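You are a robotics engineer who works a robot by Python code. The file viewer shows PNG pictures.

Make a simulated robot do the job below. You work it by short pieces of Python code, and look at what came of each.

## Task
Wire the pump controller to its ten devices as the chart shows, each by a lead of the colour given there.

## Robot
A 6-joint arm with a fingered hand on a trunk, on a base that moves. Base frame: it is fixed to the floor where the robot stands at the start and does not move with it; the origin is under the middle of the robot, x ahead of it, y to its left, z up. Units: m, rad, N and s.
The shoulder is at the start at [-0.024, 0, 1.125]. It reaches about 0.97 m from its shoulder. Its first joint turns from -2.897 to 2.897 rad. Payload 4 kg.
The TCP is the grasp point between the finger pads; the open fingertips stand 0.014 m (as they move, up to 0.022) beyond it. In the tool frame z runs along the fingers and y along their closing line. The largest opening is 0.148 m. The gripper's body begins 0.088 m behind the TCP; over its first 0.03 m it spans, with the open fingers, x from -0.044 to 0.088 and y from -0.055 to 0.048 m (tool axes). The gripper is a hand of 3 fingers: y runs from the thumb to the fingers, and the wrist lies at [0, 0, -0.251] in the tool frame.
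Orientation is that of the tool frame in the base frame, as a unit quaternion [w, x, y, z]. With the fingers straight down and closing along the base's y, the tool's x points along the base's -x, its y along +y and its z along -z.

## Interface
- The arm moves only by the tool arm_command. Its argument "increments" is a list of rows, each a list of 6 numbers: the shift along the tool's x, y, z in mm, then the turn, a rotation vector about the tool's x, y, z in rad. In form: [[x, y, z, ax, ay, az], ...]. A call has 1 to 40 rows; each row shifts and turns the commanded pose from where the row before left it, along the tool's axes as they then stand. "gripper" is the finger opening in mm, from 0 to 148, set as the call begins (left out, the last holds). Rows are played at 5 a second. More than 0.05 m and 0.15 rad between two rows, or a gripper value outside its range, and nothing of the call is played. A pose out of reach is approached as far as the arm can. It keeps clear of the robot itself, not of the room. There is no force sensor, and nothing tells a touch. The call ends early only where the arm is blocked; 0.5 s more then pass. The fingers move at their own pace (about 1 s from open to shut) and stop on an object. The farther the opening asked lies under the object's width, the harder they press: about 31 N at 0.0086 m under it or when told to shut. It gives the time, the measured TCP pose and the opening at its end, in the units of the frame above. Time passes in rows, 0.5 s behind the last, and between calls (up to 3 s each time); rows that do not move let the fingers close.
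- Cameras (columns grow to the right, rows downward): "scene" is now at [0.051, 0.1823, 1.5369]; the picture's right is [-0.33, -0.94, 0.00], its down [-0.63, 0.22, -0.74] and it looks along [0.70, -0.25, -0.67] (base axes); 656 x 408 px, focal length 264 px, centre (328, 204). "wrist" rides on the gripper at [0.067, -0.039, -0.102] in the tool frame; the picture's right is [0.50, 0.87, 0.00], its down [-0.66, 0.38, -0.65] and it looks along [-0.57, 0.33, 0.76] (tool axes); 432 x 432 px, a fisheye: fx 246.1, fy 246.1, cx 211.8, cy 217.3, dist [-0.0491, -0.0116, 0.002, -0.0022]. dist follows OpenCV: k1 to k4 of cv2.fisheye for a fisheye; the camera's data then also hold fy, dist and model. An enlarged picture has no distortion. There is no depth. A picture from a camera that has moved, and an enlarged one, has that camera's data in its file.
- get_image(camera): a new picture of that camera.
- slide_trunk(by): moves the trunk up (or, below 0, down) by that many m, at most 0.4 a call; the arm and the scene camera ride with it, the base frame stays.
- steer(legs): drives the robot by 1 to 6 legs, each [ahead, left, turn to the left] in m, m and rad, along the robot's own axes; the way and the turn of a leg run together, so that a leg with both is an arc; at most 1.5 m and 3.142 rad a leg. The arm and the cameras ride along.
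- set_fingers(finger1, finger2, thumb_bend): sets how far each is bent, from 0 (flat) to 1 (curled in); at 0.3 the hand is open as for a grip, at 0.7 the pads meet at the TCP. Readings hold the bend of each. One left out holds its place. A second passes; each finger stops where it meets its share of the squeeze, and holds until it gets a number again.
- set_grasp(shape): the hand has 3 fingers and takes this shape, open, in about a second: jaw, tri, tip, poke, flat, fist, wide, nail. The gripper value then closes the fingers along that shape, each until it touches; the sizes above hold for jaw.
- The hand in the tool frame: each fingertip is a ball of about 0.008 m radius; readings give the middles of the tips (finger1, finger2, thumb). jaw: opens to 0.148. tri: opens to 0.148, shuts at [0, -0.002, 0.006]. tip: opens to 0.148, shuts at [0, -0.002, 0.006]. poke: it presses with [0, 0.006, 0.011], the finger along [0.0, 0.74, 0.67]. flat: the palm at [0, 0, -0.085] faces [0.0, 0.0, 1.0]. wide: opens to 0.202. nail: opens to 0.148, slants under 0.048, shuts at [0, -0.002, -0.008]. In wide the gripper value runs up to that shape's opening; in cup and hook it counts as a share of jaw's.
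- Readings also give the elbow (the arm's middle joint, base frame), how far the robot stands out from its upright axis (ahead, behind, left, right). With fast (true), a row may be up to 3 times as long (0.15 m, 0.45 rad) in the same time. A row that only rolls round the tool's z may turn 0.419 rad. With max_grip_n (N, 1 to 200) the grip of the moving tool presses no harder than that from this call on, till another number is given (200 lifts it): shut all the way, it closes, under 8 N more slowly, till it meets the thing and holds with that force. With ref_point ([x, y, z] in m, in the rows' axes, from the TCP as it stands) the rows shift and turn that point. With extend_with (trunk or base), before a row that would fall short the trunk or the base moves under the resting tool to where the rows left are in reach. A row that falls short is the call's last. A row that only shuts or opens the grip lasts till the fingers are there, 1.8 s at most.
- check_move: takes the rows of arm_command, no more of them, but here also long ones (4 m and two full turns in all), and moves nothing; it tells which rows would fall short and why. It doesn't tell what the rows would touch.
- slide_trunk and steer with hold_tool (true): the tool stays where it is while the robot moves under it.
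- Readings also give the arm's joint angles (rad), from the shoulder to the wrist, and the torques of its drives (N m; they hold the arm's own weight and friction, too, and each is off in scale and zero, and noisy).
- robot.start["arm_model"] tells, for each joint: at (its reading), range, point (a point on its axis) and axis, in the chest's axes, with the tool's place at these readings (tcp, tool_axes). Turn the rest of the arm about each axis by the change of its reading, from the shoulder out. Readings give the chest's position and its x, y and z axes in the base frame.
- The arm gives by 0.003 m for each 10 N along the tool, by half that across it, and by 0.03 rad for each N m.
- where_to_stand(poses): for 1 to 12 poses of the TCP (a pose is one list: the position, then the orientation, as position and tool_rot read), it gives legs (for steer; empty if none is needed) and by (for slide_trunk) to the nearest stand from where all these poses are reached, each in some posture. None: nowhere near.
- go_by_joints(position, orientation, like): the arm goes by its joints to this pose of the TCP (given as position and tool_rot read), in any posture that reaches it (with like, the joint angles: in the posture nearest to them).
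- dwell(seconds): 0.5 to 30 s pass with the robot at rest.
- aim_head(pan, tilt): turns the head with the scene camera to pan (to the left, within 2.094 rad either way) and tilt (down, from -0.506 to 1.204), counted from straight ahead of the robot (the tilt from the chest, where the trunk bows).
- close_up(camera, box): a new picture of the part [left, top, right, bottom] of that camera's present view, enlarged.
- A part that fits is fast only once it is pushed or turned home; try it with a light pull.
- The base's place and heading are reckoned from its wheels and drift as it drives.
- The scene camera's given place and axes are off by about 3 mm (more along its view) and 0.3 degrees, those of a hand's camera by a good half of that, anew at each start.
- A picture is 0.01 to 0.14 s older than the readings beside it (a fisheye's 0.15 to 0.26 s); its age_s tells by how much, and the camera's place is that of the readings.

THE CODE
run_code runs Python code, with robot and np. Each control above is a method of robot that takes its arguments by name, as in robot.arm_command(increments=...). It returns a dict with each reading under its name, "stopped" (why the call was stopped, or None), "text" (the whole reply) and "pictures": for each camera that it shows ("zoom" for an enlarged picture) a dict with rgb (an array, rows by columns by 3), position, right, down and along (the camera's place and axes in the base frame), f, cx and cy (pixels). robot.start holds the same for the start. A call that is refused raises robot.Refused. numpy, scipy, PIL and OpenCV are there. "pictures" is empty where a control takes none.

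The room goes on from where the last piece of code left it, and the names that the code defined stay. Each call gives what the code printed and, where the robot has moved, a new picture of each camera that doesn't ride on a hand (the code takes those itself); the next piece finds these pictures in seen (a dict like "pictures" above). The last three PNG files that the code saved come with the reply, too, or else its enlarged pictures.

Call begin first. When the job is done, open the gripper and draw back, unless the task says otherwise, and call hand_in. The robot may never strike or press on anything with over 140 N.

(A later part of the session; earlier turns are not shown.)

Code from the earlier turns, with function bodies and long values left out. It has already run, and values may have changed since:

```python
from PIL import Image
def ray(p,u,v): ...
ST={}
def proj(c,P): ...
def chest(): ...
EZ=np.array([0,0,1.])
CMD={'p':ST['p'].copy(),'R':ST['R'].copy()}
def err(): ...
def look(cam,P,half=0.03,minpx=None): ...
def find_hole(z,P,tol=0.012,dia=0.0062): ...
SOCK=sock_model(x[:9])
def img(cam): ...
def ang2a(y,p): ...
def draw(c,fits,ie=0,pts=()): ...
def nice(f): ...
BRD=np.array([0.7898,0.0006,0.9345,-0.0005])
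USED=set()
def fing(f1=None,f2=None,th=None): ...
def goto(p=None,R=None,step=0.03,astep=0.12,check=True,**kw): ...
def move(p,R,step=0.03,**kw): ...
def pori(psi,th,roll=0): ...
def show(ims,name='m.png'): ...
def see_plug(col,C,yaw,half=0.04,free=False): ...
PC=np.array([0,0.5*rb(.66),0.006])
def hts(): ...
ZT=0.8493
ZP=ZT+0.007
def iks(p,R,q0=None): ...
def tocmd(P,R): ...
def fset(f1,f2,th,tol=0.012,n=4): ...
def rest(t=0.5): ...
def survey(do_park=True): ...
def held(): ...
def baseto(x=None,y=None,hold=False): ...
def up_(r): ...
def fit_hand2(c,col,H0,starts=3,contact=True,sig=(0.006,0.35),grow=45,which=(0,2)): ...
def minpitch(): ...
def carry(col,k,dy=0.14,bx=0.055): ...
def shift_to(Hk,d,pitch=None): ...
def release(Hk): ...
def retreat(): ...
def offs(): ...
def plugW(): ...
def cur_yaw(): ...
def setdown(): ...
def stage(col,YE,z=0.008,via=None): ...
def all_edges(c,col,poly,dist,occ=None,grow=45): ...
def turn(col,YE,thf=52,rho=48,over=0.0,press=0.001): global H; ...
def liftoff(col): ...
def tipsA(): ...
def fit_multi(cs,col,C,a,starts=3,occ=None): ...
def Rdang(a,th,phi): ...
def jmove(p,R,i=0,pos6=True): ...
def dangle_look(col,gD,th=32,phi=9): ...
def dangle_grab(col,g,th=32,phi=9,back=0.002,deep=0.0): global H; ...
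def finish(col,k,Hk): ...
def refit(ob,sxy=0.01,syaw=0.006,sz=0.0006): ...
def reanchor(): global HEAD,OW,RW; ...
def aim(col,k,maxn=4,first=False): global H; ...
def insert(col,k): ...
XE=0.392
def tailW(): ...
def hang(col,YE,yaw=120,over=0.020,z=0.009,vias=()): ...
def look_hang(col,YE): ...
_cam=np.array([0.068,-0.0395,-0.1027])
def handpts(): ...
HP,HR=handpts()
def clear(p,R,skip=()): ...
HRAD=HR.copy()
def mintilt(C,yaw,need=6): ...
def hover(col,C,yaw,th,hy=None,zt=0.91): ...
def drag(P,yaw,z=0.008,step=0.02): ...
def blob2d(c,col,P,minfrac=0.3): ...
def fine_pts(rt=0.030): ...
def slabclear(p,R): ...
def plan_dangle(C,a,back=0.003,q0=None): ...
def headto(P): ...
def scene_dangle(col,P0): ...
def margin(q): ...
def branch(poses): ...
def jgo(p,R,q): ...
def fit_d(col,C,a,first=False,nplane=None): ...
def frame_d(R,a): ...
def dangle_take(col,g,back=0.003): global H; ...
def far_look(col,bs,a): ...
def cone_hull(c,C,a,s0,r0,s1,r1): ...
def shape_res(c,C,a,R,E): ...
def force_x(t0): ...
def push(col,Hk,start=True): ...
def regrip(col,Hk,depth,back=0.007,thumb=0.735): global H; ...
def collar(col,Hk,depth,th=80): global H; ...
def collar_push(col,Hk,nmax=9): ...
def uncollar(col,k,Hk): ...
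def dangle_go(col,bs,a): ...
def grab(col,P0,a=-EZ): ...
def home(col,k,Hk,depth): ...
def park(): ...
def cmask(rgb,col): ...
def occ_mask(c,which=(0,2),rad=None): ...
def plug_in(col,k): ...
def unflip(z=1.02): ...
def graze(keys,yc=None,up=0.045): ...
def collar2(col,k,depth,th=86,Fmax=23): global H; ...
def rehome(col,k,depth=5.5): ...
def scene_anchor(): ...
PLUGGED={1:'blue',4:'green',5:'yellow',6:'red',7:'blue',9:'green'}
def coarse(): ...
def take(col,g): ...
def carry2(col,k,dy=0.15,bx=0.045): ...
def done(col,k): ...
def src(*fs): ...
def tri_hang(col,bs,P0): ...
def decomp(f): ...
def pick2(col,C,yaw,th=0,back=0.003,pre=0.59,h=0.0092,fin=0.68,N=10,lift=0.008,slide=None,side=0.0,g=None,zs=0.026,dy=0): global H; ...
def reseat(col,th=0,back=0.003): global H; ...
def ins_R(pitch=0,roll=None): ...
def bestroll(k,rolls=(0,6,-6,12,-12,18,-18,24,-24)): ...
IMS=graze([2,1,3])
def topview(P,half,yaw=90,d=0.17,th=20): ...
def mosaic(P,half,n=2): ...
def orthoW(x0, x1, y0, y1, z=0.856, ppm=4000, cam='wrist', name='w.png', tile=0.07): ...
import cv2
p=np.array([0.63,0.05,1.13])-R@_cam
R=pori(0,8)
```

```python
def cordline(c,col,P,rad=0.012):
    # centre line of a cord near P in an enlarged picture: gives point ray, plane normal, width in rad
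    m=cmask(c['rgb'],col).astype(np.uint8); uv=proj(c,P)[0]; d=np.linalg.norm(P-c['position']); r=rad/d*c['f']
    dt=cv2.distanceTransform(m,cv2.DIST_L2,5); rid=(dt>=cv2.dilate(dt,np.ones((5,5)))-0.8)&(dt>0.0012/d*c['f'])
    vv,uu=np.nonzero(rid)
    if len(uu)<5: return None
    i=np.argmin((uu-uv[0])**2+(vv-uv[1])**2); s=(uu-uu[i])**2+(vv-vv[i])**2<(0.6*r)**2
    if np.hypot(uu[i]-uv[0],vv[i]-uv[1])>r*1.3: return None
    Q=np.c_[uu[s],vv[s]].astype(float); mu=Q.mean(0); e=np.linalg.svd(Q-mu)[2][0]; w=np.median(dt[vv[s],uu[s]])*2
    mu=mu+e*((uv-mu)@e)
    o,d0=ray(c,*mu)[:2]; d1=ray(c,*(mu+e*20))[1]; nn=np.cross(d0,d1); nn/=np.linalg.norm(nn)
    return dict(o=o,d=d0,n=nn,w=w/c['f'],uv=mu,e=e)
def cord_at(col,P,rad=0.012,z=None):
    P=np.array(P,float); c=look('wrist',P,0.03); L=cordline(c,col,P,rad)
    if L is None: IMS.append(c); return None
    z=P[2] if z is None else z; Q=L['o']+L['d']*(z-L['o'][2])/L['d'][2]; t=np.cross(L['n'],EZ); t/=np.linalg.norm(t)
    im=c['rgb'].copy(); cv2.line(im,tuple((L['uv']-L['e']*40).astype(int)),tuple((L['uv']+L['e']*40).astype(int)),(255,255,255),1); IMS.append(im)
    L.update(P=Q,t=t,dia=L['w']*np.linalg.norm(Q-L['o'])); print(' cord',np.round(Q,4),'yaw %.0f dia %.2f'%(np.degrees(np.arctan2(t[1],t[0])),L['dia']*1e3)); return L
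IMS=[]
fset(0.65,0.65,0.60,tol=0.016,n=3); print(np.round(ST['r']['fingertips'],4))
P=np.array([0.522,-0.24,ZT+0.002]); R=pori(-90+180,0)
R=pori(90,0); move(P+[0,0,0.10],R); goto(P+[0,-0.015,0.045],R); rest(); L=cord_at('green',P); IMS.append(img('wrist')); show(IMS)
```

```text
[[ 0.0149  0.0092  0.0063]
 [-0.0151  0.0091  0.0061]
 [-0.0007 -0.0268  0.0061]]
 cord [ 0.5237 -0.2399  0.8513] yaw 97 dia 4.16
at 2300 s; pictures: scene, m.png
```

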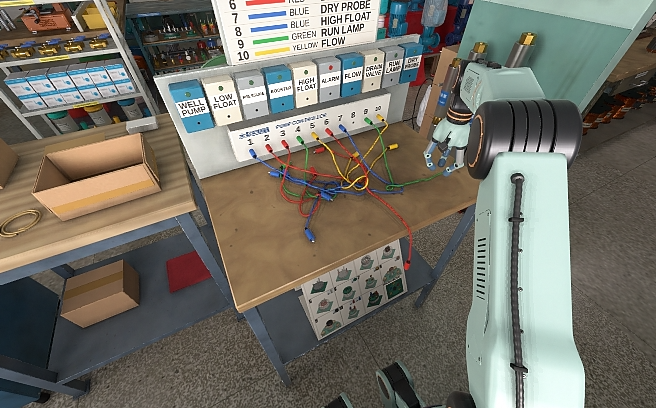

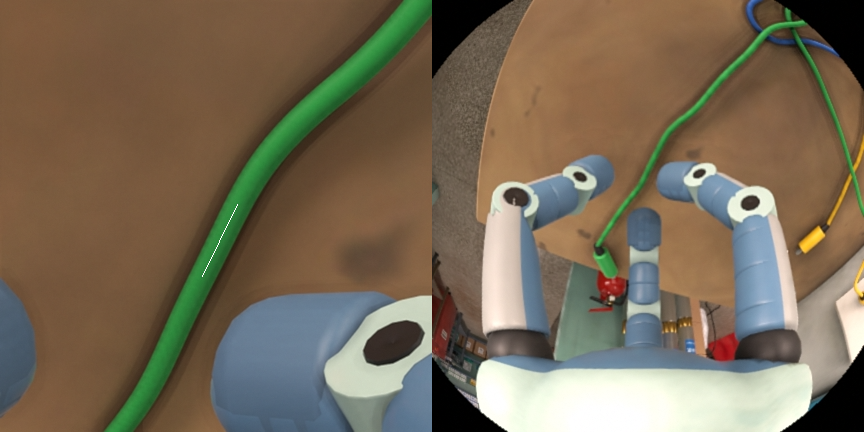

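```python
IMS=[]
fset(0.705,0.705,0.61,tol=0.016,n=3)
R=pori(97,0); PK=np.array([0,-0.0075,0.006]); tgt=np.r_[L['P'][:2],ZT+0.0085]
goto(tgt+[0,0,0.012]-R@PK,R,max_grip_n=15); rest(); e=CMD['p']-ST['p']
goto(tgt-R@PK+0.7*e,R,step=0.004,check=False); print(np.round(err()[0],1),hts())
IMS.append(look('wrist',tgt,0.03))
fing(None,None,0.76); print(hts(),np.round(ST['r']['fingertips'],4),ST['r']['bend']); IMS.append(look('wrist',tgt,0.03))
goto(CMD['p']+[0,0,0.03],step=0.005); rest(); IMS.append(look('wrist',tgt+[0,0,0.03],0.04)); IMS.append(img('wrist'));print(np.round(ST['r']['fingertips'],4)); show(IMS)
```

```text
[-0.4  0.5 -0. ] [8.9 9.2 9.3]
[12.7  9.3  9.4] [[ 0.0074  0.0066  0.0059]
 [-0.007   0.0062  0.006 ]
 [ 0.     -0.0038  0.0026]] [0.69, 0.69, 0.71]
[[ 0.0086  0.0072  0.0072]
 [-0.0075  0.0062  0.0066]
 [ 0.     -0.0038  0.0026]]
at 2306 s; pictures: scene, m.png
```

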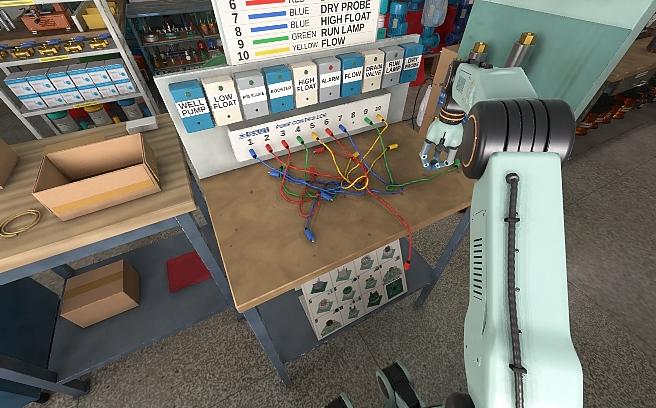

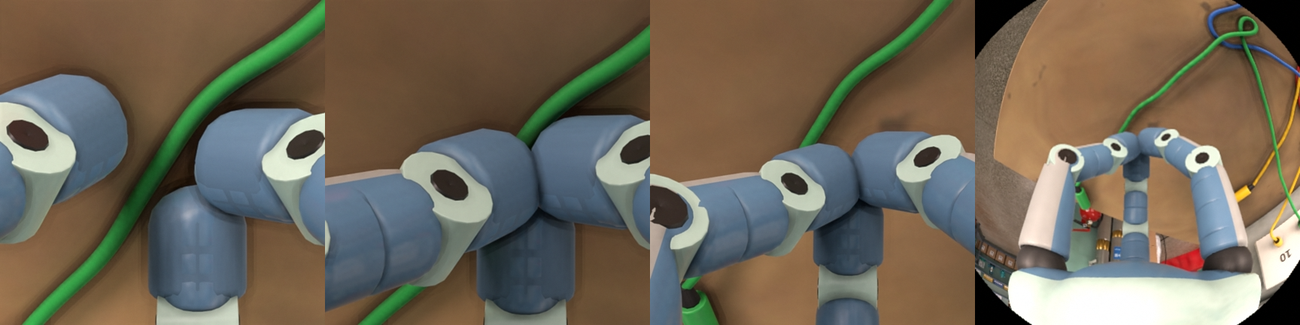

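```python
IMS=[]
fset(0.705,0.705,0.61,tol=0.016,n=3); rest(); L=cord_at('green',np.r_[tgt[:2],ZT+0.002]); IMS=[]
tgt=np.r_[L['P'][:2],ZT+0.0085]
goto(tgt+[0,0,0.012]-R@PK,R,max_grip_n=15); rest(); e=CMD['p']-ST['p']
goto(tgt-R@PK+0.7*e-[0,0,0.0012],R,step=0.004,check=False); print(np.round(err()[0],1),hts())
fing(None,None,0.685); print(hts(),np.round(ST['r']['fingertips'],4),ST['r']['bend']); IMS.append(img('wrist'))
goto(CMD['p']+[-0.02,0.05,0],step=0.008,check=False); rest(); IMS.append(img('wrist')); print(np.round(err()[0],1),hts())
goto(CMD['p']+[0,0,0.03],step=0.005); rest(); IMS.append(img('wrist'));print(np.round(ST['r']['fingertips'],4)); show(IMS)
```

```text
cord [ 0.5259 -0.2399  0.8513] yaw 96 dia 4.27
[-0.5  1.6  2.8] [10.6 10.8 10.5]
[12.3 10.9 10.5] [[ 0.007   0.004   0.0059]
 [-0.007   0.0045  0.0055]
 [-0.0007 -0.0082  0.0041]] [0.7, 0.7, 0.68]
[-1.5 -0.6  2.2] [10.   8.7  9.8]
[[ 0.0073  0.0048  0.0074]
 [-0.0078  0.0045  0.0061]
 [ 0.     -0.0122  0.0058]]
at 2317 s; pictures: scene, m.png
```

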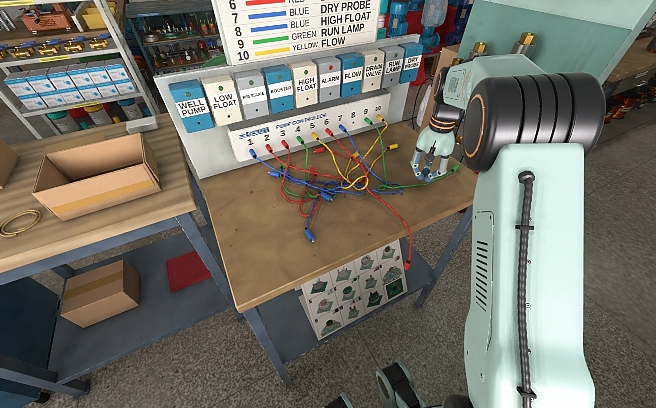

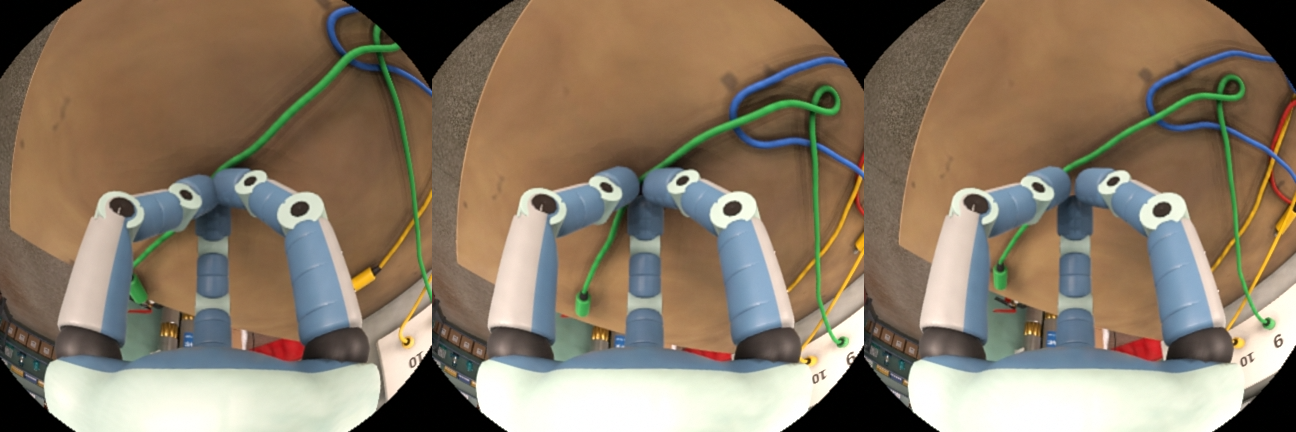

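```python
IMS=[]
fset(0.705,0.705,0.55,tol=0.016,n=3)
goto([0.50,-0.15,0.98]); move([0.46,-0.05,0.98],pori(60,10))
print({k:np.round(v,4) for k,v in SOCK.items() if isinstance(k,str)}); print(chest()[0])
baseto(-0.10,0.13)
P0=np.array([0.372,-0.055,0.74]); headto(P0); bs=scene_dangle('red',P0); print(bs and np.round(bs['P'],3))
show(IMS)
```

```text
{'WELL PUMP': array([0.7914, 0.3424, 1.0503]), 'LOW FLOAT': array([0.7916, 0.2684, 1.0503]), 'PRESSURE': array([0.7918, 0.1944, 1.0503]), 'BOOSTER': array([0.7921, 0.1204, 1.0503]), 'HIGH FLOAT': array([0.7923, 0.0464, 1.0503]), 'ALARM': array([ 0.7925, -0.0276,  1.0503]), 'FLOW': array([ 0.7927, -0.1016,  1.0503]), 'DRAIN VALVE': array([ 0.793 , -0.1756,  1.0503]), 'RUN LAMP': array([ 0.7932, -0.2496,  1.0503]), 'DRY PROBE': array([ 0.7934, -0.3236,  1.0503])}
[-0.0151  0.1497  0.9771]
[ 0.374 -0.061  0.701]
at 2325 s; pictures: scene, m.png
```

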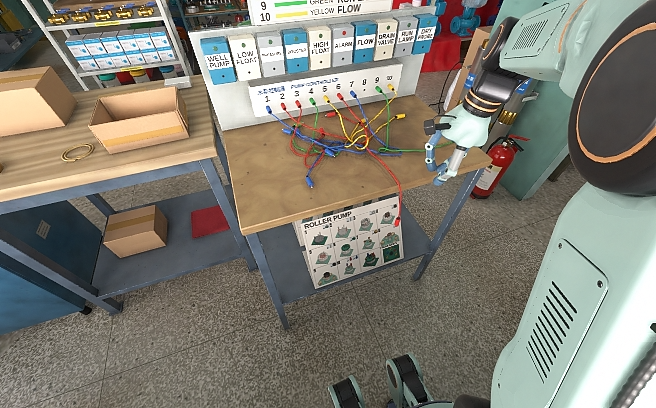

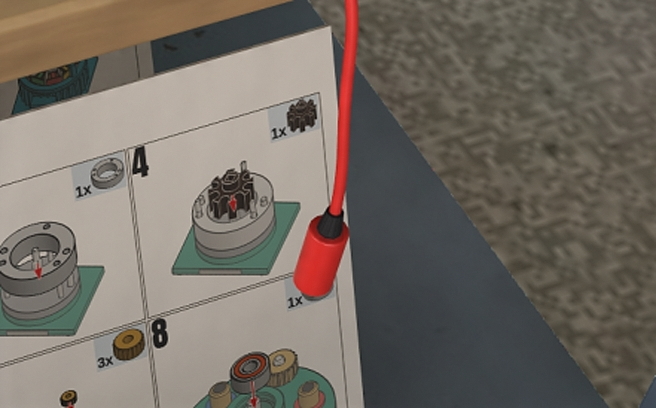

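```python
IMS=[]
bs['P']=bs['o']+bs['d']*((XE-0.027)-bs['o'][0])/bs['d'][0]; print(bs['P'])
print(plan_dangle(bs['P'],-EZ)[:3])
g=dangle_go('red',bs,-EZ); IMS.append(img('wrist')); show(IMS)
```

```text
[ 0.365  -0.0527  0.7152]
(37, 0, np.float64(43.27146350127775))
 plan 37 0 43.3 margin 0.08 [ 0.55  0.36  0.    2.48 -0.66 -0.89 -1.37]
 tri [ 0.3656 -0.054   0.7163] miss 1.8 [ 0.04 -0.02 -1.  ]
 fit True [ 0.3625 -0.0546  0.7195] [-0.01 -0.01 -1.  ] 155/171 standoff 29.5
at 2335 s; pictures: scene, m.png
```

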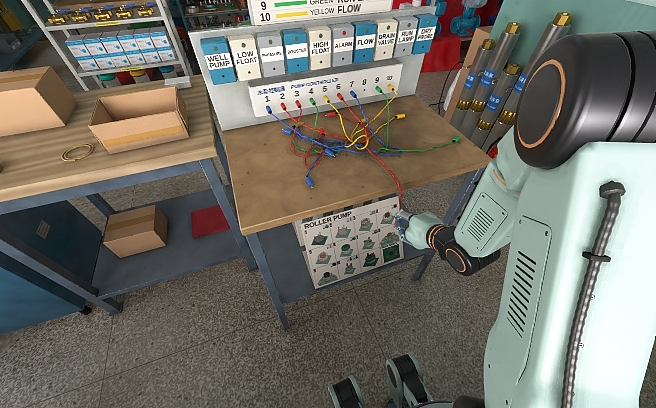

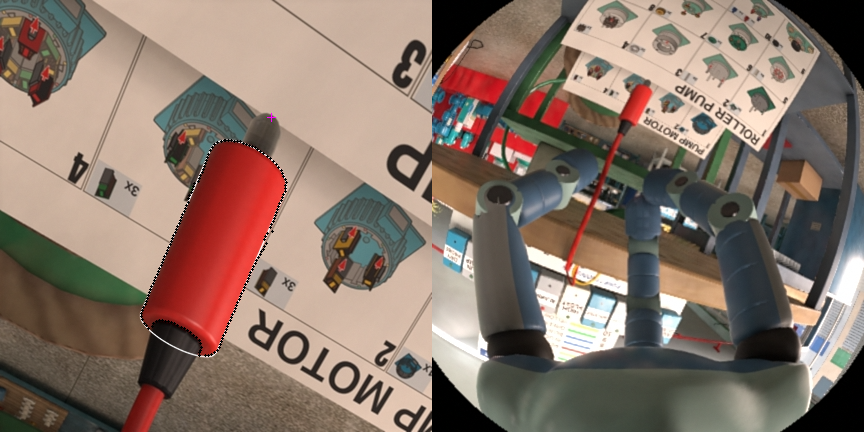

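```python
IMS=[]
ok=take('red',g); print(ok,np.round(offs(),1),np.round(ST['q'],2)); show(IMS)
```

```text
plan 37 0 42.0
 fit True [ 0.362  -0.0546  0.7203] [ 0.01 -0.   -1.  ] 171/181 standoff 30.0
 in True th_rel 37.7 beta 0.0 th(-4.4 -16.1 0.1) f2(-10.1 15.6 -4.9) f1(2.6 15.9 3.3) [-0.5 -1.1  1.5]
 closed True th_rel 34.8 beta 5.7 th(-2.4 -13.4 -1.3) f2(-7.7 12.4 -4.3) f1(3.5 11.3 4.7)
True [ 4.7 -4.3 -1.3] [ 0.52  0.56  0.    2.34 -0.59 -0.92 -1.43]
at 2343 s; pictures: scene, m.png
```

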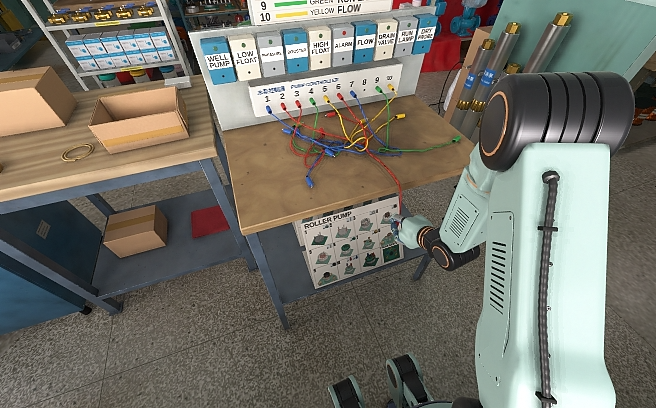

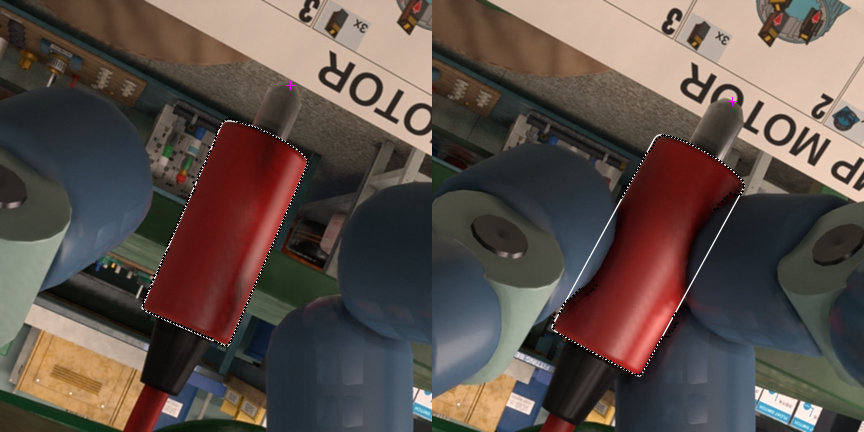

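```python
IMS=[]
k='DRAIN VALVE'
R=ins_R(minpitch()); print(minpitch())
for d in (-0.04,0.009):
    p=tocmd(SOCK[k]+np.array([d,0,0]),R); pp=p-[0.145,(SOCK[k][1]+0.15)-0.13,0]; print(np.round(p,3),[np.round(s,2) for s in iks(pp,R)],clear(p,R))
R=pori(0,86); print([np.round(s,2) for s in iks(SOCK[k]-[0.145+0.05,(SOCK[k][1]+0.15)-0.13,0],R)])
carry2('red',k); IMS.append(img('wrist')); show(IMS)
```

```text
4.6456856254854415
[ 0.723 -0.183  1.053] [array([0.34, 0.37, 0.  , 1.17, 0.44, 0.8 , 0.96]), array([ 0.34,  0.37,  0.  ,  1.17, -2.7 , -0.8 , -2.18])] (np.float64(45.0), 'panel')
[ 0.772 -0.183  1.053] [array([0.31, 0.54, 0.  , 0.87, 0.37, 0.91, 1.07]), array([ 0.31,  0.54,  0.  ,  0.87, -2.77, -0.91, -2.07])] (np.float64(-4.0), 'panel')
[array([ 0.32,  0.34,  0.  ,  1.77, -0.48, -0.74,  1.98]), array([ 0.32,  0.34,  0.  ,  1.77,  2.66,  0.74, -1.16])]
carry True th_rel 37.2 beta 4.5 th(-1.9 -11.6 -1.1) f2(-7.6 12.0 -4.4) f1(3.6 11.8 4.9)
coarse drift [0.6 2.5]
carry True th_rel 37.5 beta 4.1 th(-1.9 -11.7 -1.1) f2(-7.8 11.9 -4.5) f1(2.6 11.1 4.7)
[0.32 0.35 0.   1.2  0.41 0.78 1.02] (np.float64(-3.4), 'panel')
at 2364 s; pictures: scene, m.png
```

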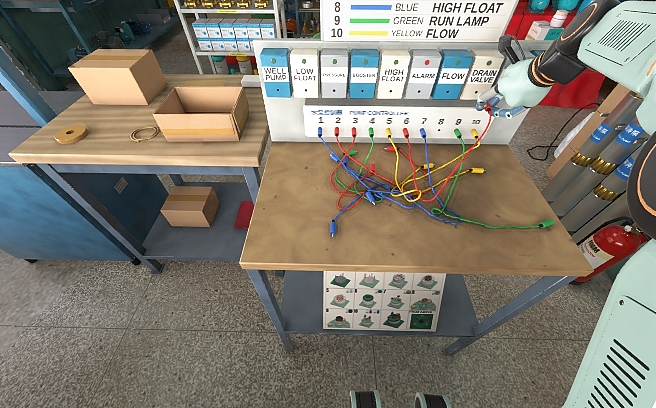

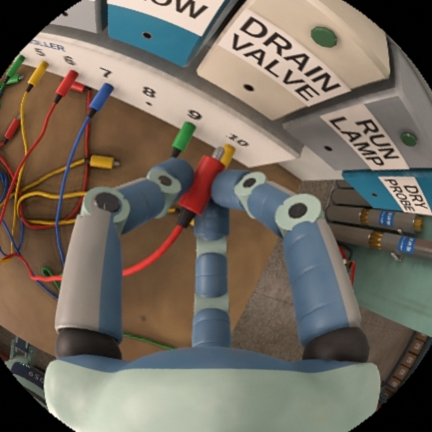

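```python
IMS=[]
Hk,ok,im=aim('red',k,6,True); IMS.append(im); print(ok,np.round(BRD,4),minpitch())
n=ang2a(BRD[3],0)
for pt in (minpitch(),minpitch()+2,minpitch()+4):
    R=ins_R(pt); p=tocmd(SOCK[k]+n*0.009,R); Q=p+HP@R.T; gp=(0.7905-Q[:,0]-HRAD)*1e3; print(round(pt,1),clear(p,R),np.round(gp,0))
show(IMS)
```

```text
aim True 104/115 ['FLOW', 'RUN LAMP', 8, 'DRY PROBE'] [ 3.2  1.7  0.8 15.9] res 0.2 tip [-45.6  -1.1   1.6] ang [-1.2  2.3] th 37.2
True [0.7905 0.     0.936  0.    ] 2.298859557479652
2.3 (np.float64(-0.9), 'panel') [ 13.  30.  46.  72. 104.   3.  -1.   2.  14.  36.  69.  11.  22.  41.]
4.3 (np.float64(0.1), 'panel') [ 18.  33.  49.  76. 109.   3.   0.   5.  14.  36.  69.  11.  22.  42.]
6.3 (np.float64(1.1), 'panel') [ 22.  35.  52.  80. 114.   4.   1.   7.  14.  36.  70.  11.  23.  44.]
at 2364 s; pictures: scene, m.png
```

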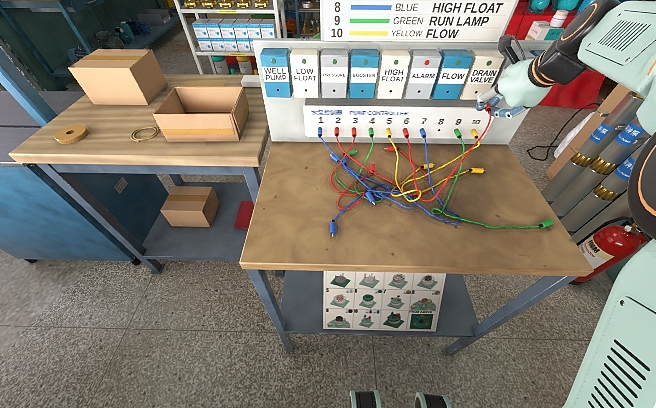

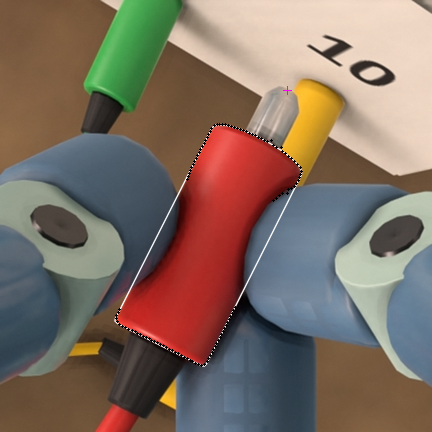

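```python
IMS=[]
for kk in ('DRAIN VALVE','FLOW','RUN LAMP'):
    z=look('wrist',SOCK[kk],0.022); h=find_hole(z,SOCK[kk],0.012); print(kk,h and h[:4]); IMS.append(draw(z,[],pts=[SOCK[kk]]))
decomp(find_hole); show(IMS)
```

```text
DRAIN VALVE (np.float64(3.7508426272489075e-05), 196.00390625, 248.00758361816406, 0.9236886153398187)
FLOW (np.float64(0.00016788806798480254), 248.87405395507812, 275.3744201660156, 0.9365409914216447)
RUN LAMP (np.float64(0.00014571217148954144), 188.1197509765625, 238.11444091796875, 0.9918779701153713)

5: 
6: z 'rgb' [] max 2 ('axis',) ()1 astype np uint8 ()1 =>g 
7: np linspace 0 2 np pi <*> 24 False ('endpoint',) ()4 =>t 
8: proj z, P np c_ 0 t <*> np cos t ()1 np sin t ()1 [] dia <*> 2 </> <+> ()2 =>circ cv2 contourArea circ astype np float32 ()1 ()1 =>A proj z, P ()2 0 [] =>c0 
9: np linalg norm circ, c0 <-> 1 ('axis',) ()2 max ()0 dia 2 </> </> =>sc 
10: cv2 GaussianBlur g (0, 0) 0.8 ()3 75 <<> astype np uint8 ()1 =>m 
11: cv2 findContours m cv2 RETR_EXTERNAL cv2 CHAIN_APPROX_NONE ()3 =>cs, _ 
12: None =>best 
13: cs =>c 
14: cv2 contourArea c ()1 =>a 
15: len c ()1 10 <bool(<)> pop_jump_if_true 0.5 A <*> a <bool(<)> pop_jump_if_false 1.9 A <*> <bool(<)> pop_jump_if_true 
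16: cv2 fitEllipse c ()1 =>x =>y =>d1 =>d2 =>an 
17: abs a np pi d1 <*> d2 <*> 4 </> </> 1 <-> ()1 0.05 <bool(>)> pop_jump_if_true a cv2 contourArea cv2 convexHull c ()1 ()1 </> 0.92 <bool(<)> pop_jump_if_false 
18: np hypot x c0 0 [] <-> y c0 1 [] <-> ()2 sc </> =>d 
19: d tol <bool(<)> pop_jump_if_true best pop_jump_if_none d best 0 [] <bool(<)> pop_jump_if_true d x y a, A </> =>best 
13: 
20: best return_value
at 2364 s; pictures: m.png
```

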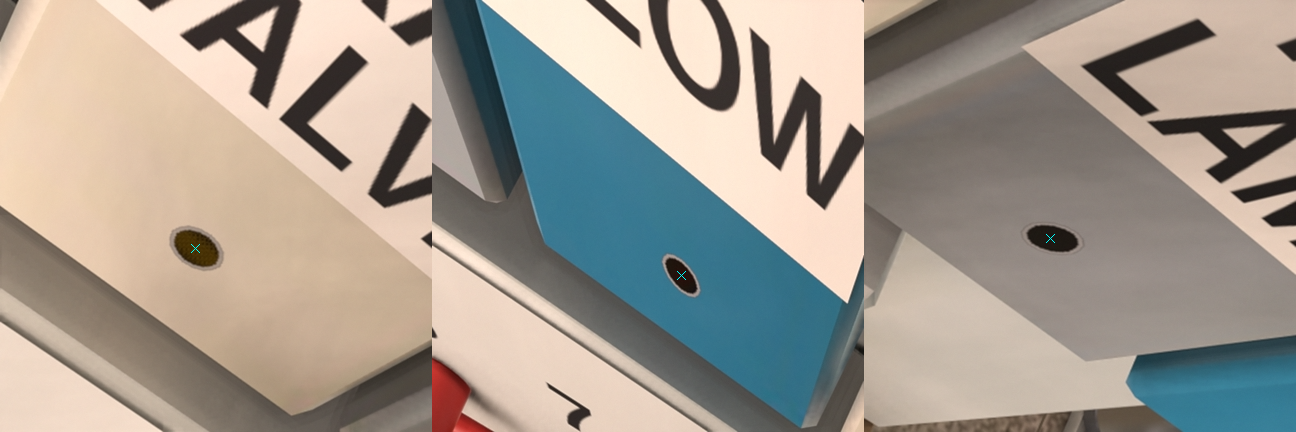

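```python
IMS=[]
ok,Hk=plug_in('red',k); print(ok); show(IMS)
```

```text
aim True 106/115 ['FLOW', 'RUN LAMP', 8, 'DRY PROBE'] [-0.  -0.  -0.1  0.6] res 0.2 tip [-45.7  -1.1   1.7] ang [-1.3  2.4] th 37.1
aim True 106/115 ['DRAIN VALVE', 'FLOW', 'DRY PROBE'] [-1.1  0.5 -0.8 -0. ] res 0.1 tip [-7.4  0.5 -1.1] ang [0.1 2.7] th 37.1
  push True tip [0.4 0.4 1.2] ang [1.1 4.2] F -0.1 ex 0.3 slip 0.1 gap 21.2
  push True tip [3.5 0.1 1.1] ang [1.2 3.5] F 2.2 ex 1.0 slip 0.3 gap 18.0
  push True tip [ 3.6 -0.2  0.1] ang [1.5 3.7] F 4.7 ex -0.8 slip 0.9 gap 18.1
  push True tip [ 5.2 -0.2  0.6] ang [1.8 4.1] F 5.1 ex -1.3 slip 1.3 gap 16.4
  push True tip [ 5.4 -0.1 -0.4] ang [1.9 3.4] F 6.3 ex -2.1 slip 2.9 gap 16.2
  push True tip [6.6 0.1 2.2] ang [1.  4.4] F 6.2 ex -2.1 slip 4.1 gap 14.1
  push True tip [ 6.8 -0.1  1. ] ang [0.8 5.3] F 5.2 ex -1.0 slip 7.5 gap 10.5
('in', np.float64(6.816633692764737))
 loose True [ 5.  -0.3  0.1] [-0.2  4.3]
  0N/43.7 1N/40.8 6N/40.4 6N/38.2 11N/38.1 14N/37.3 15N/33.6 wig 15N/32.1 20N/31.8 25N/32.6
final True 121 [ 9.2 -0.1  0. ] [1.   0.01 0.05]
True
at 2393 s; pictures: scene, m.png
```

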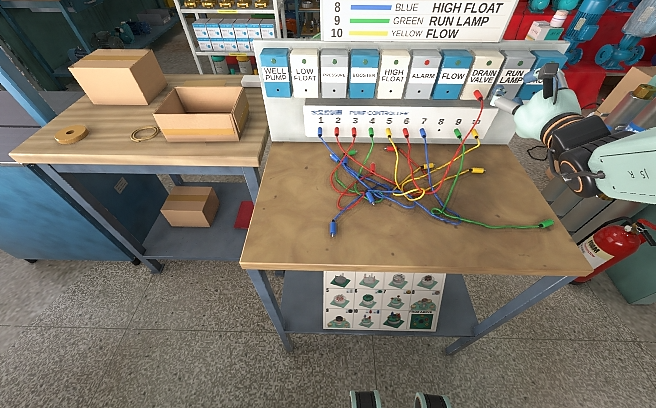

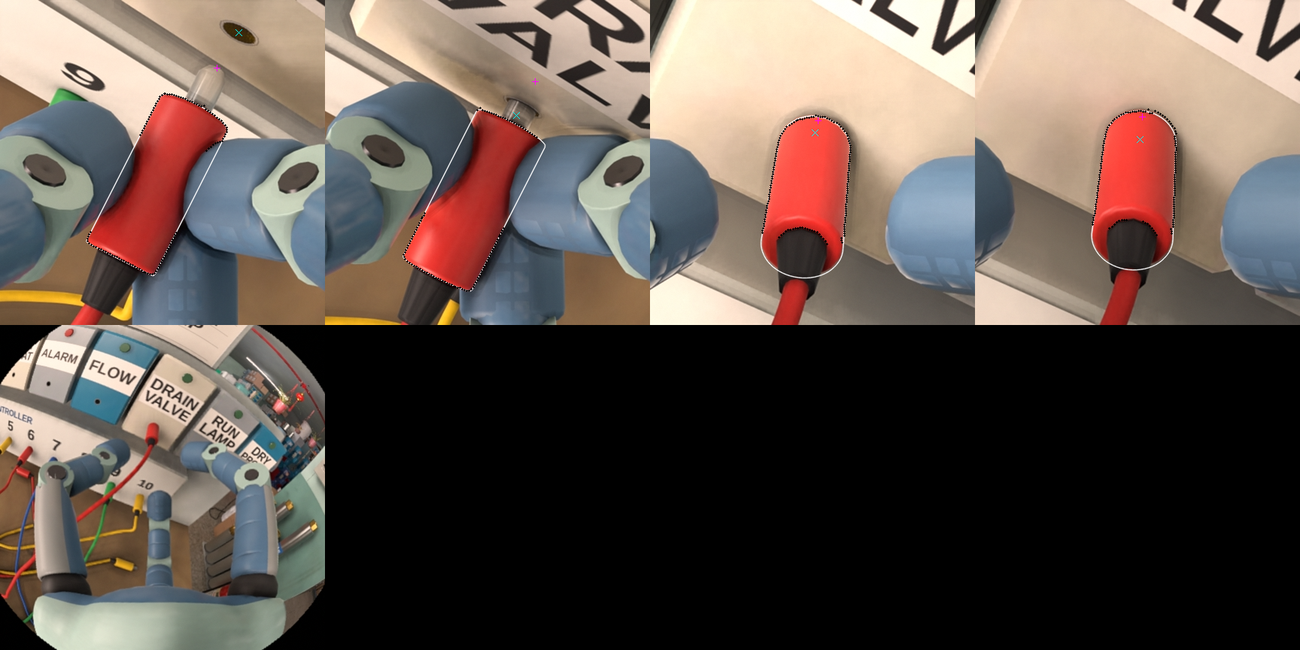

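```python
IMS=[]; UP={}
def done2(col,k):
    UP[k]=col; USED.add(k); unflip(1.13); IMS.extend(graze([k]))
def park():
    cp=chest()[0]; p=np.array([cp[0]+0.42,cp[1]-0.36,1.08]); R=pori(-20,10)
    if CMD['p'][2]<0.99: goto([CMD['p'][0],CMD['p'][1],1.0])
    if CMD['p'][0]>0.62: goto([0.60,CMD['p'][1],max(CMD['p'][2],1.06)])
    if ST['q'][5]<0.15 or abs(ST['q'][4])>1.3:
        p1=np.array([min(max(CMD['p'][0],cp[0]+0.55),0.62),CMD['p'][1],1.08]); jgo(p1,pori(0,25),[s for s in iks(p1,pori(0,25)) if s[5]>0][0])
    move(p,R)
done2('red',k); show(IMS,'g.png'); b=survey()
```

```text
(np.float64(12.3), 'panel')
Traceback (most recent call last):
  File "code246", line 11, in <module>
    done2('red',k); show(IMS,'g.png'); b=survey()
    ~~~~~^^^^^^^^^
  File "code246", line 3, in done2
    UP[k]=col; USED.add(k); unflip(1.13); IMS.extend(graze([k]))
                                                     ~~~~~^^^^^
  File "code192", line 8, in graze
    p=np.array([S[0]-0.036-cam[0],yc-cam[1],S[2]+up]); print(clear(p,R)); move(p+[-0.05,0,0.01],R); goto(p,R); rest()
                                                                                                    ~~~~^^^^^
  File "code37", line 30, in goto
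    if qs is None: raise RuntimeError('path not ok')
                   ^^^^^^^^^^^^^^^^^^^^^^^^^^^^^^^^^
RuntimeError: path not ok
at 2399 s; pictures: scene
```

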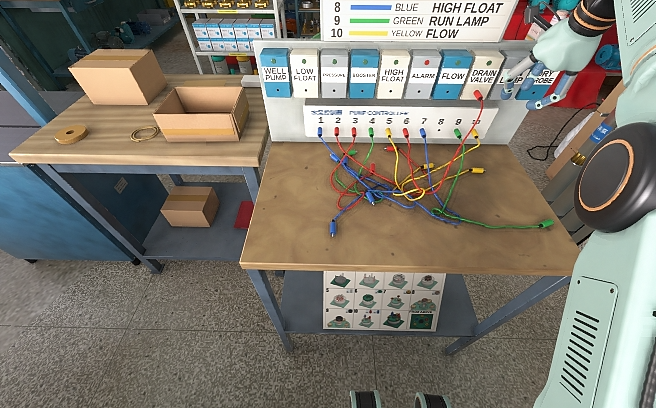

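```python
def graze2(keys,yc=None,up=0.04,th=33,d=0.036):
    S=SOCK[keys[0]]; yc=np.mean([SOCK[k][1] for k in keys]) if yc is None else yc; R=pori(0,th); cam=R@_cam
    for d in (0.036,0.040,0.045,0.05,0.055):
        p=np.array([S[0]-d-cam[0],yc-cam[1],S[2]+up])
        if clear(p,R)[0]>7: break
    print(d,clear(p,R)); move(p+[-0.05,0,0.01],R); goto(p,R); rest()
    out=[look('wrist',SOCK[k]+[-0.004,0,0],0.012) for k in keys]; goto(p+[-0.06,0,0.01],R); return out
def done2(col,k):
    UP[k]=col; USED.add(k); unflip(1.13); IMS.extend(graze2([k]))
IMS=graze2([k]); show(IMS,'g.png'); b=survey()
```

```text
0.036 (np.float64(13.1), 'panel')
red [0.804 0.004] 177 1140
red [0.708 0.068] -8 1605
blue [0.756 0.18 ] 26 1499
blue [0.637 0.042] 66 749
blue [0.602 0.084] 179 2005
blue [0.489 0.182] -179 1145
green [0.781 0.127] 125 1202
green [ 0.517 -0.343] -65 1076
yellow [ 0.727 -0.108] -21 783
yellow [ 0.708 -0.241] -82 1790
yellow [ 0.652 -0.016] 130 705
at 2408 s; pictures: scene, g.png, o.png
```

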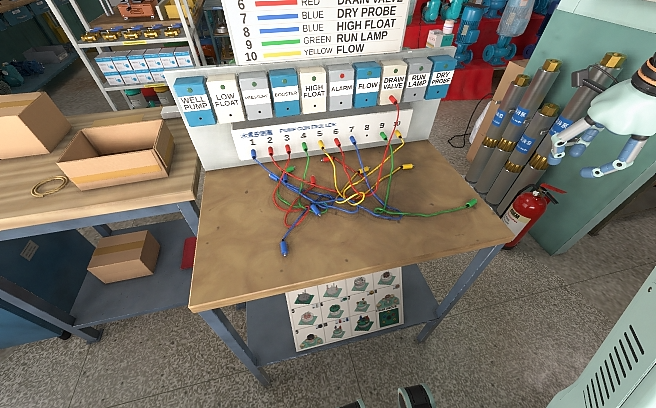

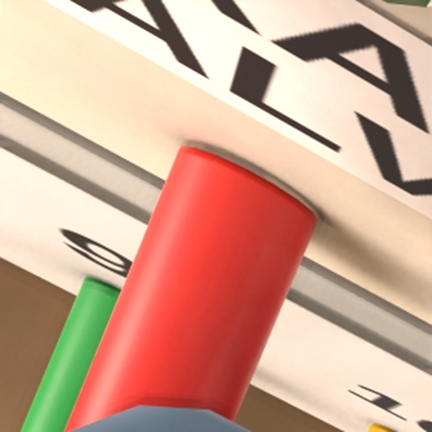

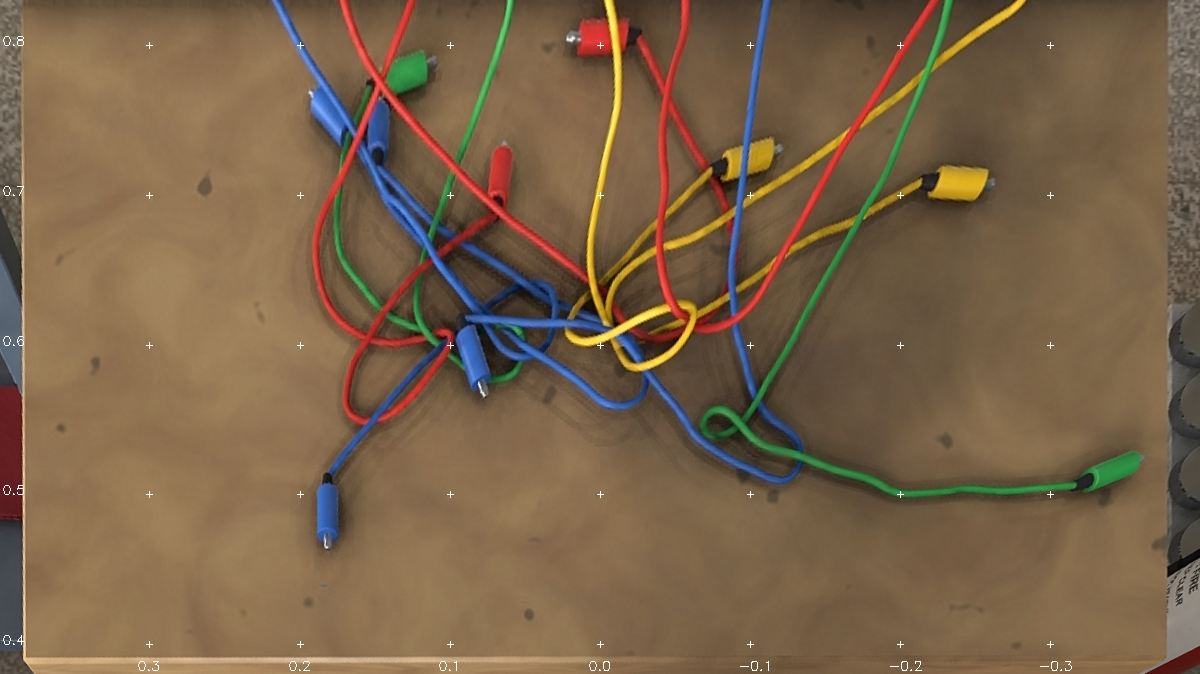

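```python
def scan(C,yaws,ths=(0,8,15,22),rolls=(0,)):
    C=np.array([C[0],C[1],ZP]); out=[]
    for hy in yaws:
        for th in ths:
            for r in rolls:
                R=pori(hy,th,r); cl=[clear(C+[0,0,z]-R@PC,R) for z in (0.002,0.013,0.026)]; m=min(cl,key=lambda t:t[0])
                out.append((float(m[0]),hy,th,r,m[1],float(cl[0][0]),len(iks(C-R@PC,R))))
    for o in sorted(out,key=lambda t:-t[0])[:14]: print(o)
scan([0.708,-0.241],(-82,-75,-65,-55,-45,78,88,98,108,118,128))
print()
scan([0.708,0.068],(-30,-20,-8,5,15,160,172,185))
print()
scan([0.727,-0.108],(-70,-55,-40,-25,90,110,130))
```

```text
(5.3, -65, 22, 0, 10, 8.5, 2)
(3.6, -55, 15, 0, 9, 6.5, 1)
(1.8, -55, 8, 0, 10, 1.8, 1)
(-0.3, -55, 22, 0, 9, 12.4, 1)
(-0.3, -45, 15, 0, 9, 9.0, 1)
(-0.4, -65, 15, 0, 10, 3.6, 1)
(-0.8, -45, 22, 0, 9, 14.8, 1)
(-1.4, -45, 8, 0, 'panel', -1.4, 1)
(-2.5, -75, 22, 0, 10, 4.2, 2)
(-3.4, 108, 22, 0, 10, -3.4, 0)
(-6.0, -65, 8, 0, 10, 0.2, 1)
(-6.0, 98, 15, 0, 10, -6.0, 0)
(-7.0, -55, 0, 0, 'panel', -7.0, 0)
(-7.3, 88, 15, 0, 10, -2.2, 0)

(11.6, -20, 22, 0, 5, 14.2, 2)
(8.2, -30, 22, 0, 3, 19.8, 2)
(4.9, -20, 15, 0, 5, 9.3, 1)
(4.0, -8, 22, 0, 5, 7.4, 1)
(2.9, -30, 15, 0, 3, 9.5, 1)
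(-1.2, 15, 8, 0, 5, 0.2, 1)
(-1.5, 5, 22, 0, 5, 2.7, 1)
(-2.1, 15, 22, 0, 5, 2.2, 1)
(-2.4, 15, 15, 0, 5, 3.5, 1)
(-2.6, -20, 8, 0, 'panel', -2.6, 1)
(-2.7, -8, 15, 0, 5, 3.2, 1)
(-3.6, -30, 8, 0, 'panel', -3.6, 1)
(-5.8, 5, 15, 0, 5, 1.0, 1)
(-8.2, 5, 8, 0, 5, 1.2, 1)

(5.5, -25, 22, 0, 'panel', 5.5, 1)
(1.2, -40, 22, 0, 7, 1.2, 1)
(-5.8, -55, 22, 0, 7, -5.8, 2)
(-8.7, -25, 15, 0, 'panel', -8.7, 1)
(-9.3, 110, 8, 0, 7, -9.3, 0)
(-9.7, -55, 15, 0, 7, -8.1, 1)
(-10.1, -40, 15, 0, 'panel', -10.1, 1)
(-12.1, -70, 8, 0, 7, -11.5, 1)
(-13.5, -70, 22, 0, 7, -13.5, 2)
(-13.6, -70, 0, 0, 'panel', -13.6, 0)
(-14.1, 130, 8, 0, 7, -14.1, 0)
(-15.7, 90, 8, 0, 7, -5.0, 0)
(-16.0, -70, 15, 0, 7, -13.8, 1)
(-16.3, 90, 0, 0, 7, -16.3, 0)
at 2408 s; pictures: none, as the robot has not moved
```

```python
IMS=[]
baseto(0.07,-0.08); coarse()
fset(0.705,0.705,0.55,tol=0.016,n=3)
C=np.array([0.708,-0.241,ZP]); R=pori(-63,22); p=C+[-0.03,-0.04,0.07]-R@PC; print(clear(p,R)); move(p+[-0.05,-0.02,0.04],R); goto(p,R); rest()
g,c=see_plug('yellow',C,-82,0.04); print(nice(g)); IMS+=[draw(c,[g]),img('wrist')]; show(IMS)
for s in ([0,0],[-0.015,-0.015],[-0.025,-0.03]): print(s,[clear(g['C']+np.r_[s,z]-R@PC,R) for z in (0.002,0.013,0.026,0.05)])
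```

```text
coarse drift [-0.8  1.2]
(np.float64(24.6), 10)
C [ 0.708  -0.241   0.8563] yaw -82.0 pitch 0.0 n 0 med 9.00
[0, 0] [(np.float64(9.3), 10), (np.float64(10.2), 9), (np.float64(4.5), 9), (np.float64(-3.7), 10)]
[-0.015, -0.015] [(np.float64(14.0), 10), (np.float64(5.1), 10), (np.float64(-2.2), 10), (np.float64(0.7), 10)]
[-0.025, -0.03] [(np.float64(17.5), 10), (np.float64(9.6), 10), (np.float64(3.7), 10), (np.float64(9.5), 10)]
at 2417 s; pictures: scene, m.png
```

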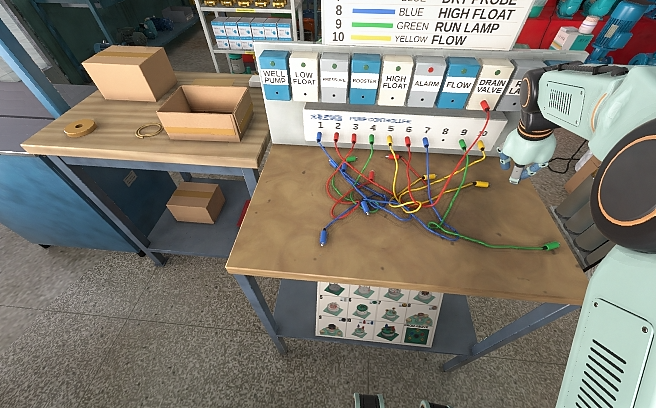

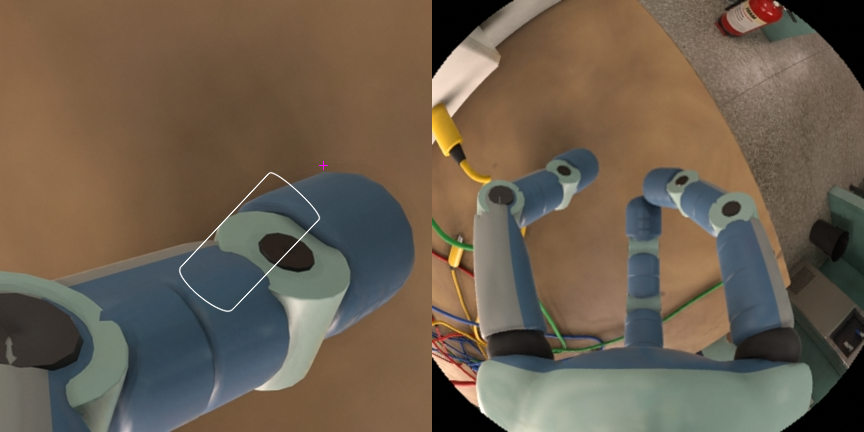

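```python
R=pori(-63,22)
for ang in (-90,-110,-135,180,150):
    u=np.array([np.cos(np.radians(ang)),np.sin(np.radians(ang)),0])
    print(ang,[float(clear(C+u*s+[0,0,0.019]-R@PC,R)[0]) for s in (0,0.01,0.02,0.03,0.04,0.05)],'down',[float(clear(C+u*0.05+[0,0,z]-R@PC,R)[0]) for z in (0.03,0.045,0.06,0.08)])
goto(CMD['p']+[-0.02,0.0,0]); goto(CMD['p']+[0,0.04,0.02]); rest(); print(clear(CMD['p'],R))
IMS=[]; g,c=see_plug('yellow',C,-82,0.04); print(nice(g)); IMS+=[draw(c,[g]),img('wrist')]; show(IMS)
```

```text
-90 [7.0, 0.5, -6.0, -6.9, -1.3, 7.0] down [3.9, 7.4, 17.1, 20.4]
-110 [7.0, 1.0, -4.8, -5.0, 0.5, 8.5] down [5.6, 8.9, 18.2, 25.8]
-135 [7.0, 3.3, 1.0, 3.2, 8.9, 16.5] down [14.3, 16.8, 24.6, 29.1]
180 [7.0, 8.0, 12.3, 18.7, 26.3, 34.8] down [33.3, 35.0, 33.5, 37.1]
150 [7.0, 3.5, 4.0, 8.2, 14.9, 22.9] down [21.0, 23.1, 27.7, 29.7]
(np.float64(41.3), 10)
C [ 0.7045 -0.2384  0.8575] yaw -94.0 pitch 0.8 n 137 med 0.08
at 2419 s; pictures: scene, m.png
```

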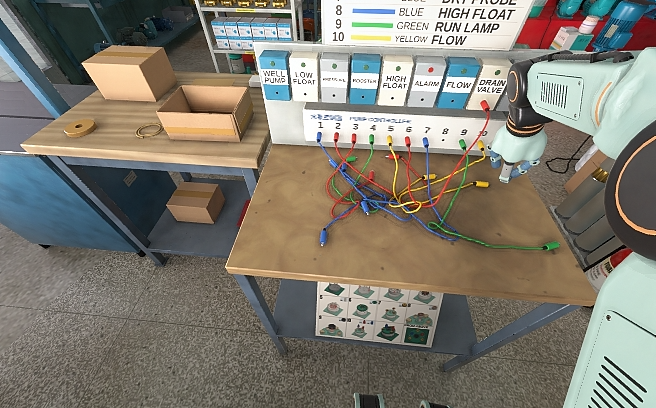

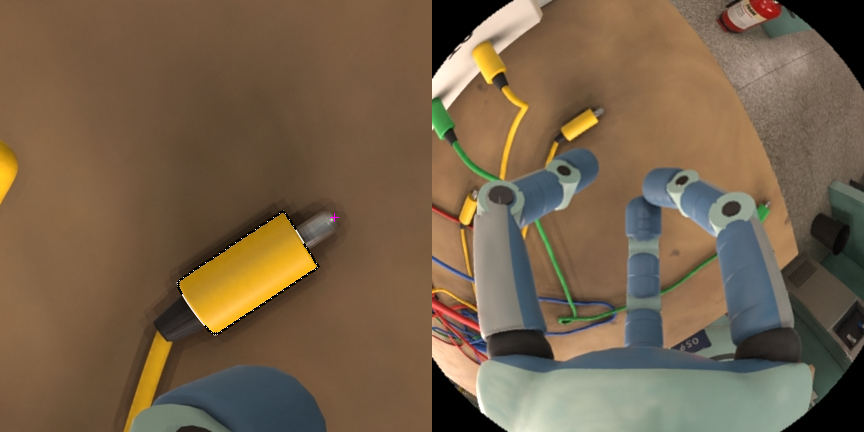

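```python
IMS=[]
R=pori(-67,22); print([clear(g['C']+[s,0,z]-R@PC,R) for s,z in ((0,0.002),(0,0.019),(-0.01,0.019),(-0.04,0.019),(-0.04,0.05))])
ok=pick2('yellow',None,None,th=22,g=g,dy=27,slide=[-0.04,0],zs=0.0195,side=0.003,pre=0.54,back=0.002,lift=0.005); print(ok); IMS.append(img('wrist')); show(IMS)
```

```text
[(np.float64(11.9), 10), (np.float64(6.8), 9), (np.float64(8.0), 9), (np.float64(26.8), 9), (np.float64(26.3), 10)]
 slide clear (np.float64(30.6), 9) (np.float64(31.0), 10) (np.float64(33.4), 10)
 down err [ 0.6 -1.6  1.4]
pick True z 2.6 th_rel 22.9 beta 6.7 th(-6.5 -12.7 6.9) f2(-12.2 12.3 4.7) f1(0.9 10.9 9.9) [15.5 11.4 17.9] [14.8 12.7 18.3]
True
at 2429 s; pictures: scene, m.png
```

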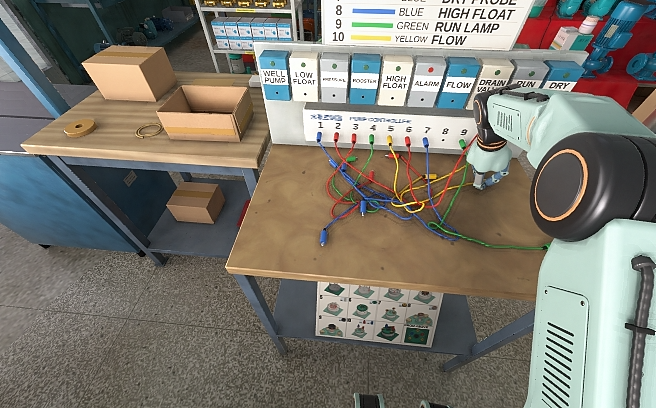

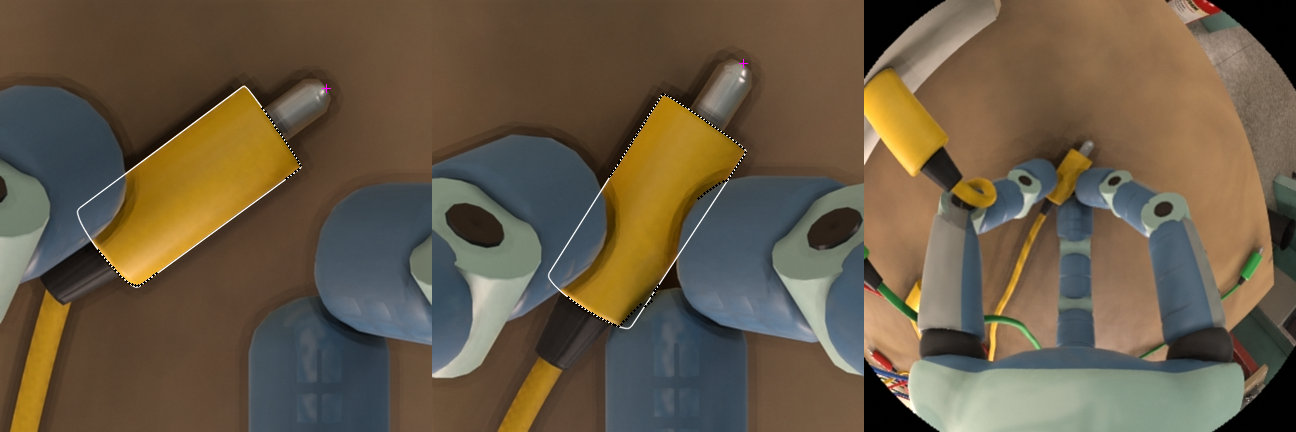

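```python
IMS=[]
print(cur_yaw()); 
for v in [(0.67,-0.24,-66,0.003),(0.62,-0.255,-75,0.004),(0.575,-0.265,-84,0.004)]:
    try: drag(v[:2],v[2],v[3])
    except RuntimeError as e: print(e); drag(v[:2],v[2]+10,v[3])
    print(v,held(),np.round(ST['q'],2))
    if not held(): break
setdown(); fing(None,None,0.55); C,yaw=plugW(); print(C,yaw); goto(CMD['p']+[0,0,0.06]); rest(); IMS.append(img('wrist')); show(IMS)
```

```text
-73.02007406721953
(0.67, -0.24, -66, 0.003) True [ 0.12  0.45  0.    1.43 -0.4   0.84  2.72]
(0.62, -0.255, -75, 0.004) False [ 0.14  0.37  0.    1.58 -0.44  0.83  2.9 ]
[ 0.6189 -0.255   0.8571] -75.06591696758544
at 2435 s; pictures: scene, m.png
```

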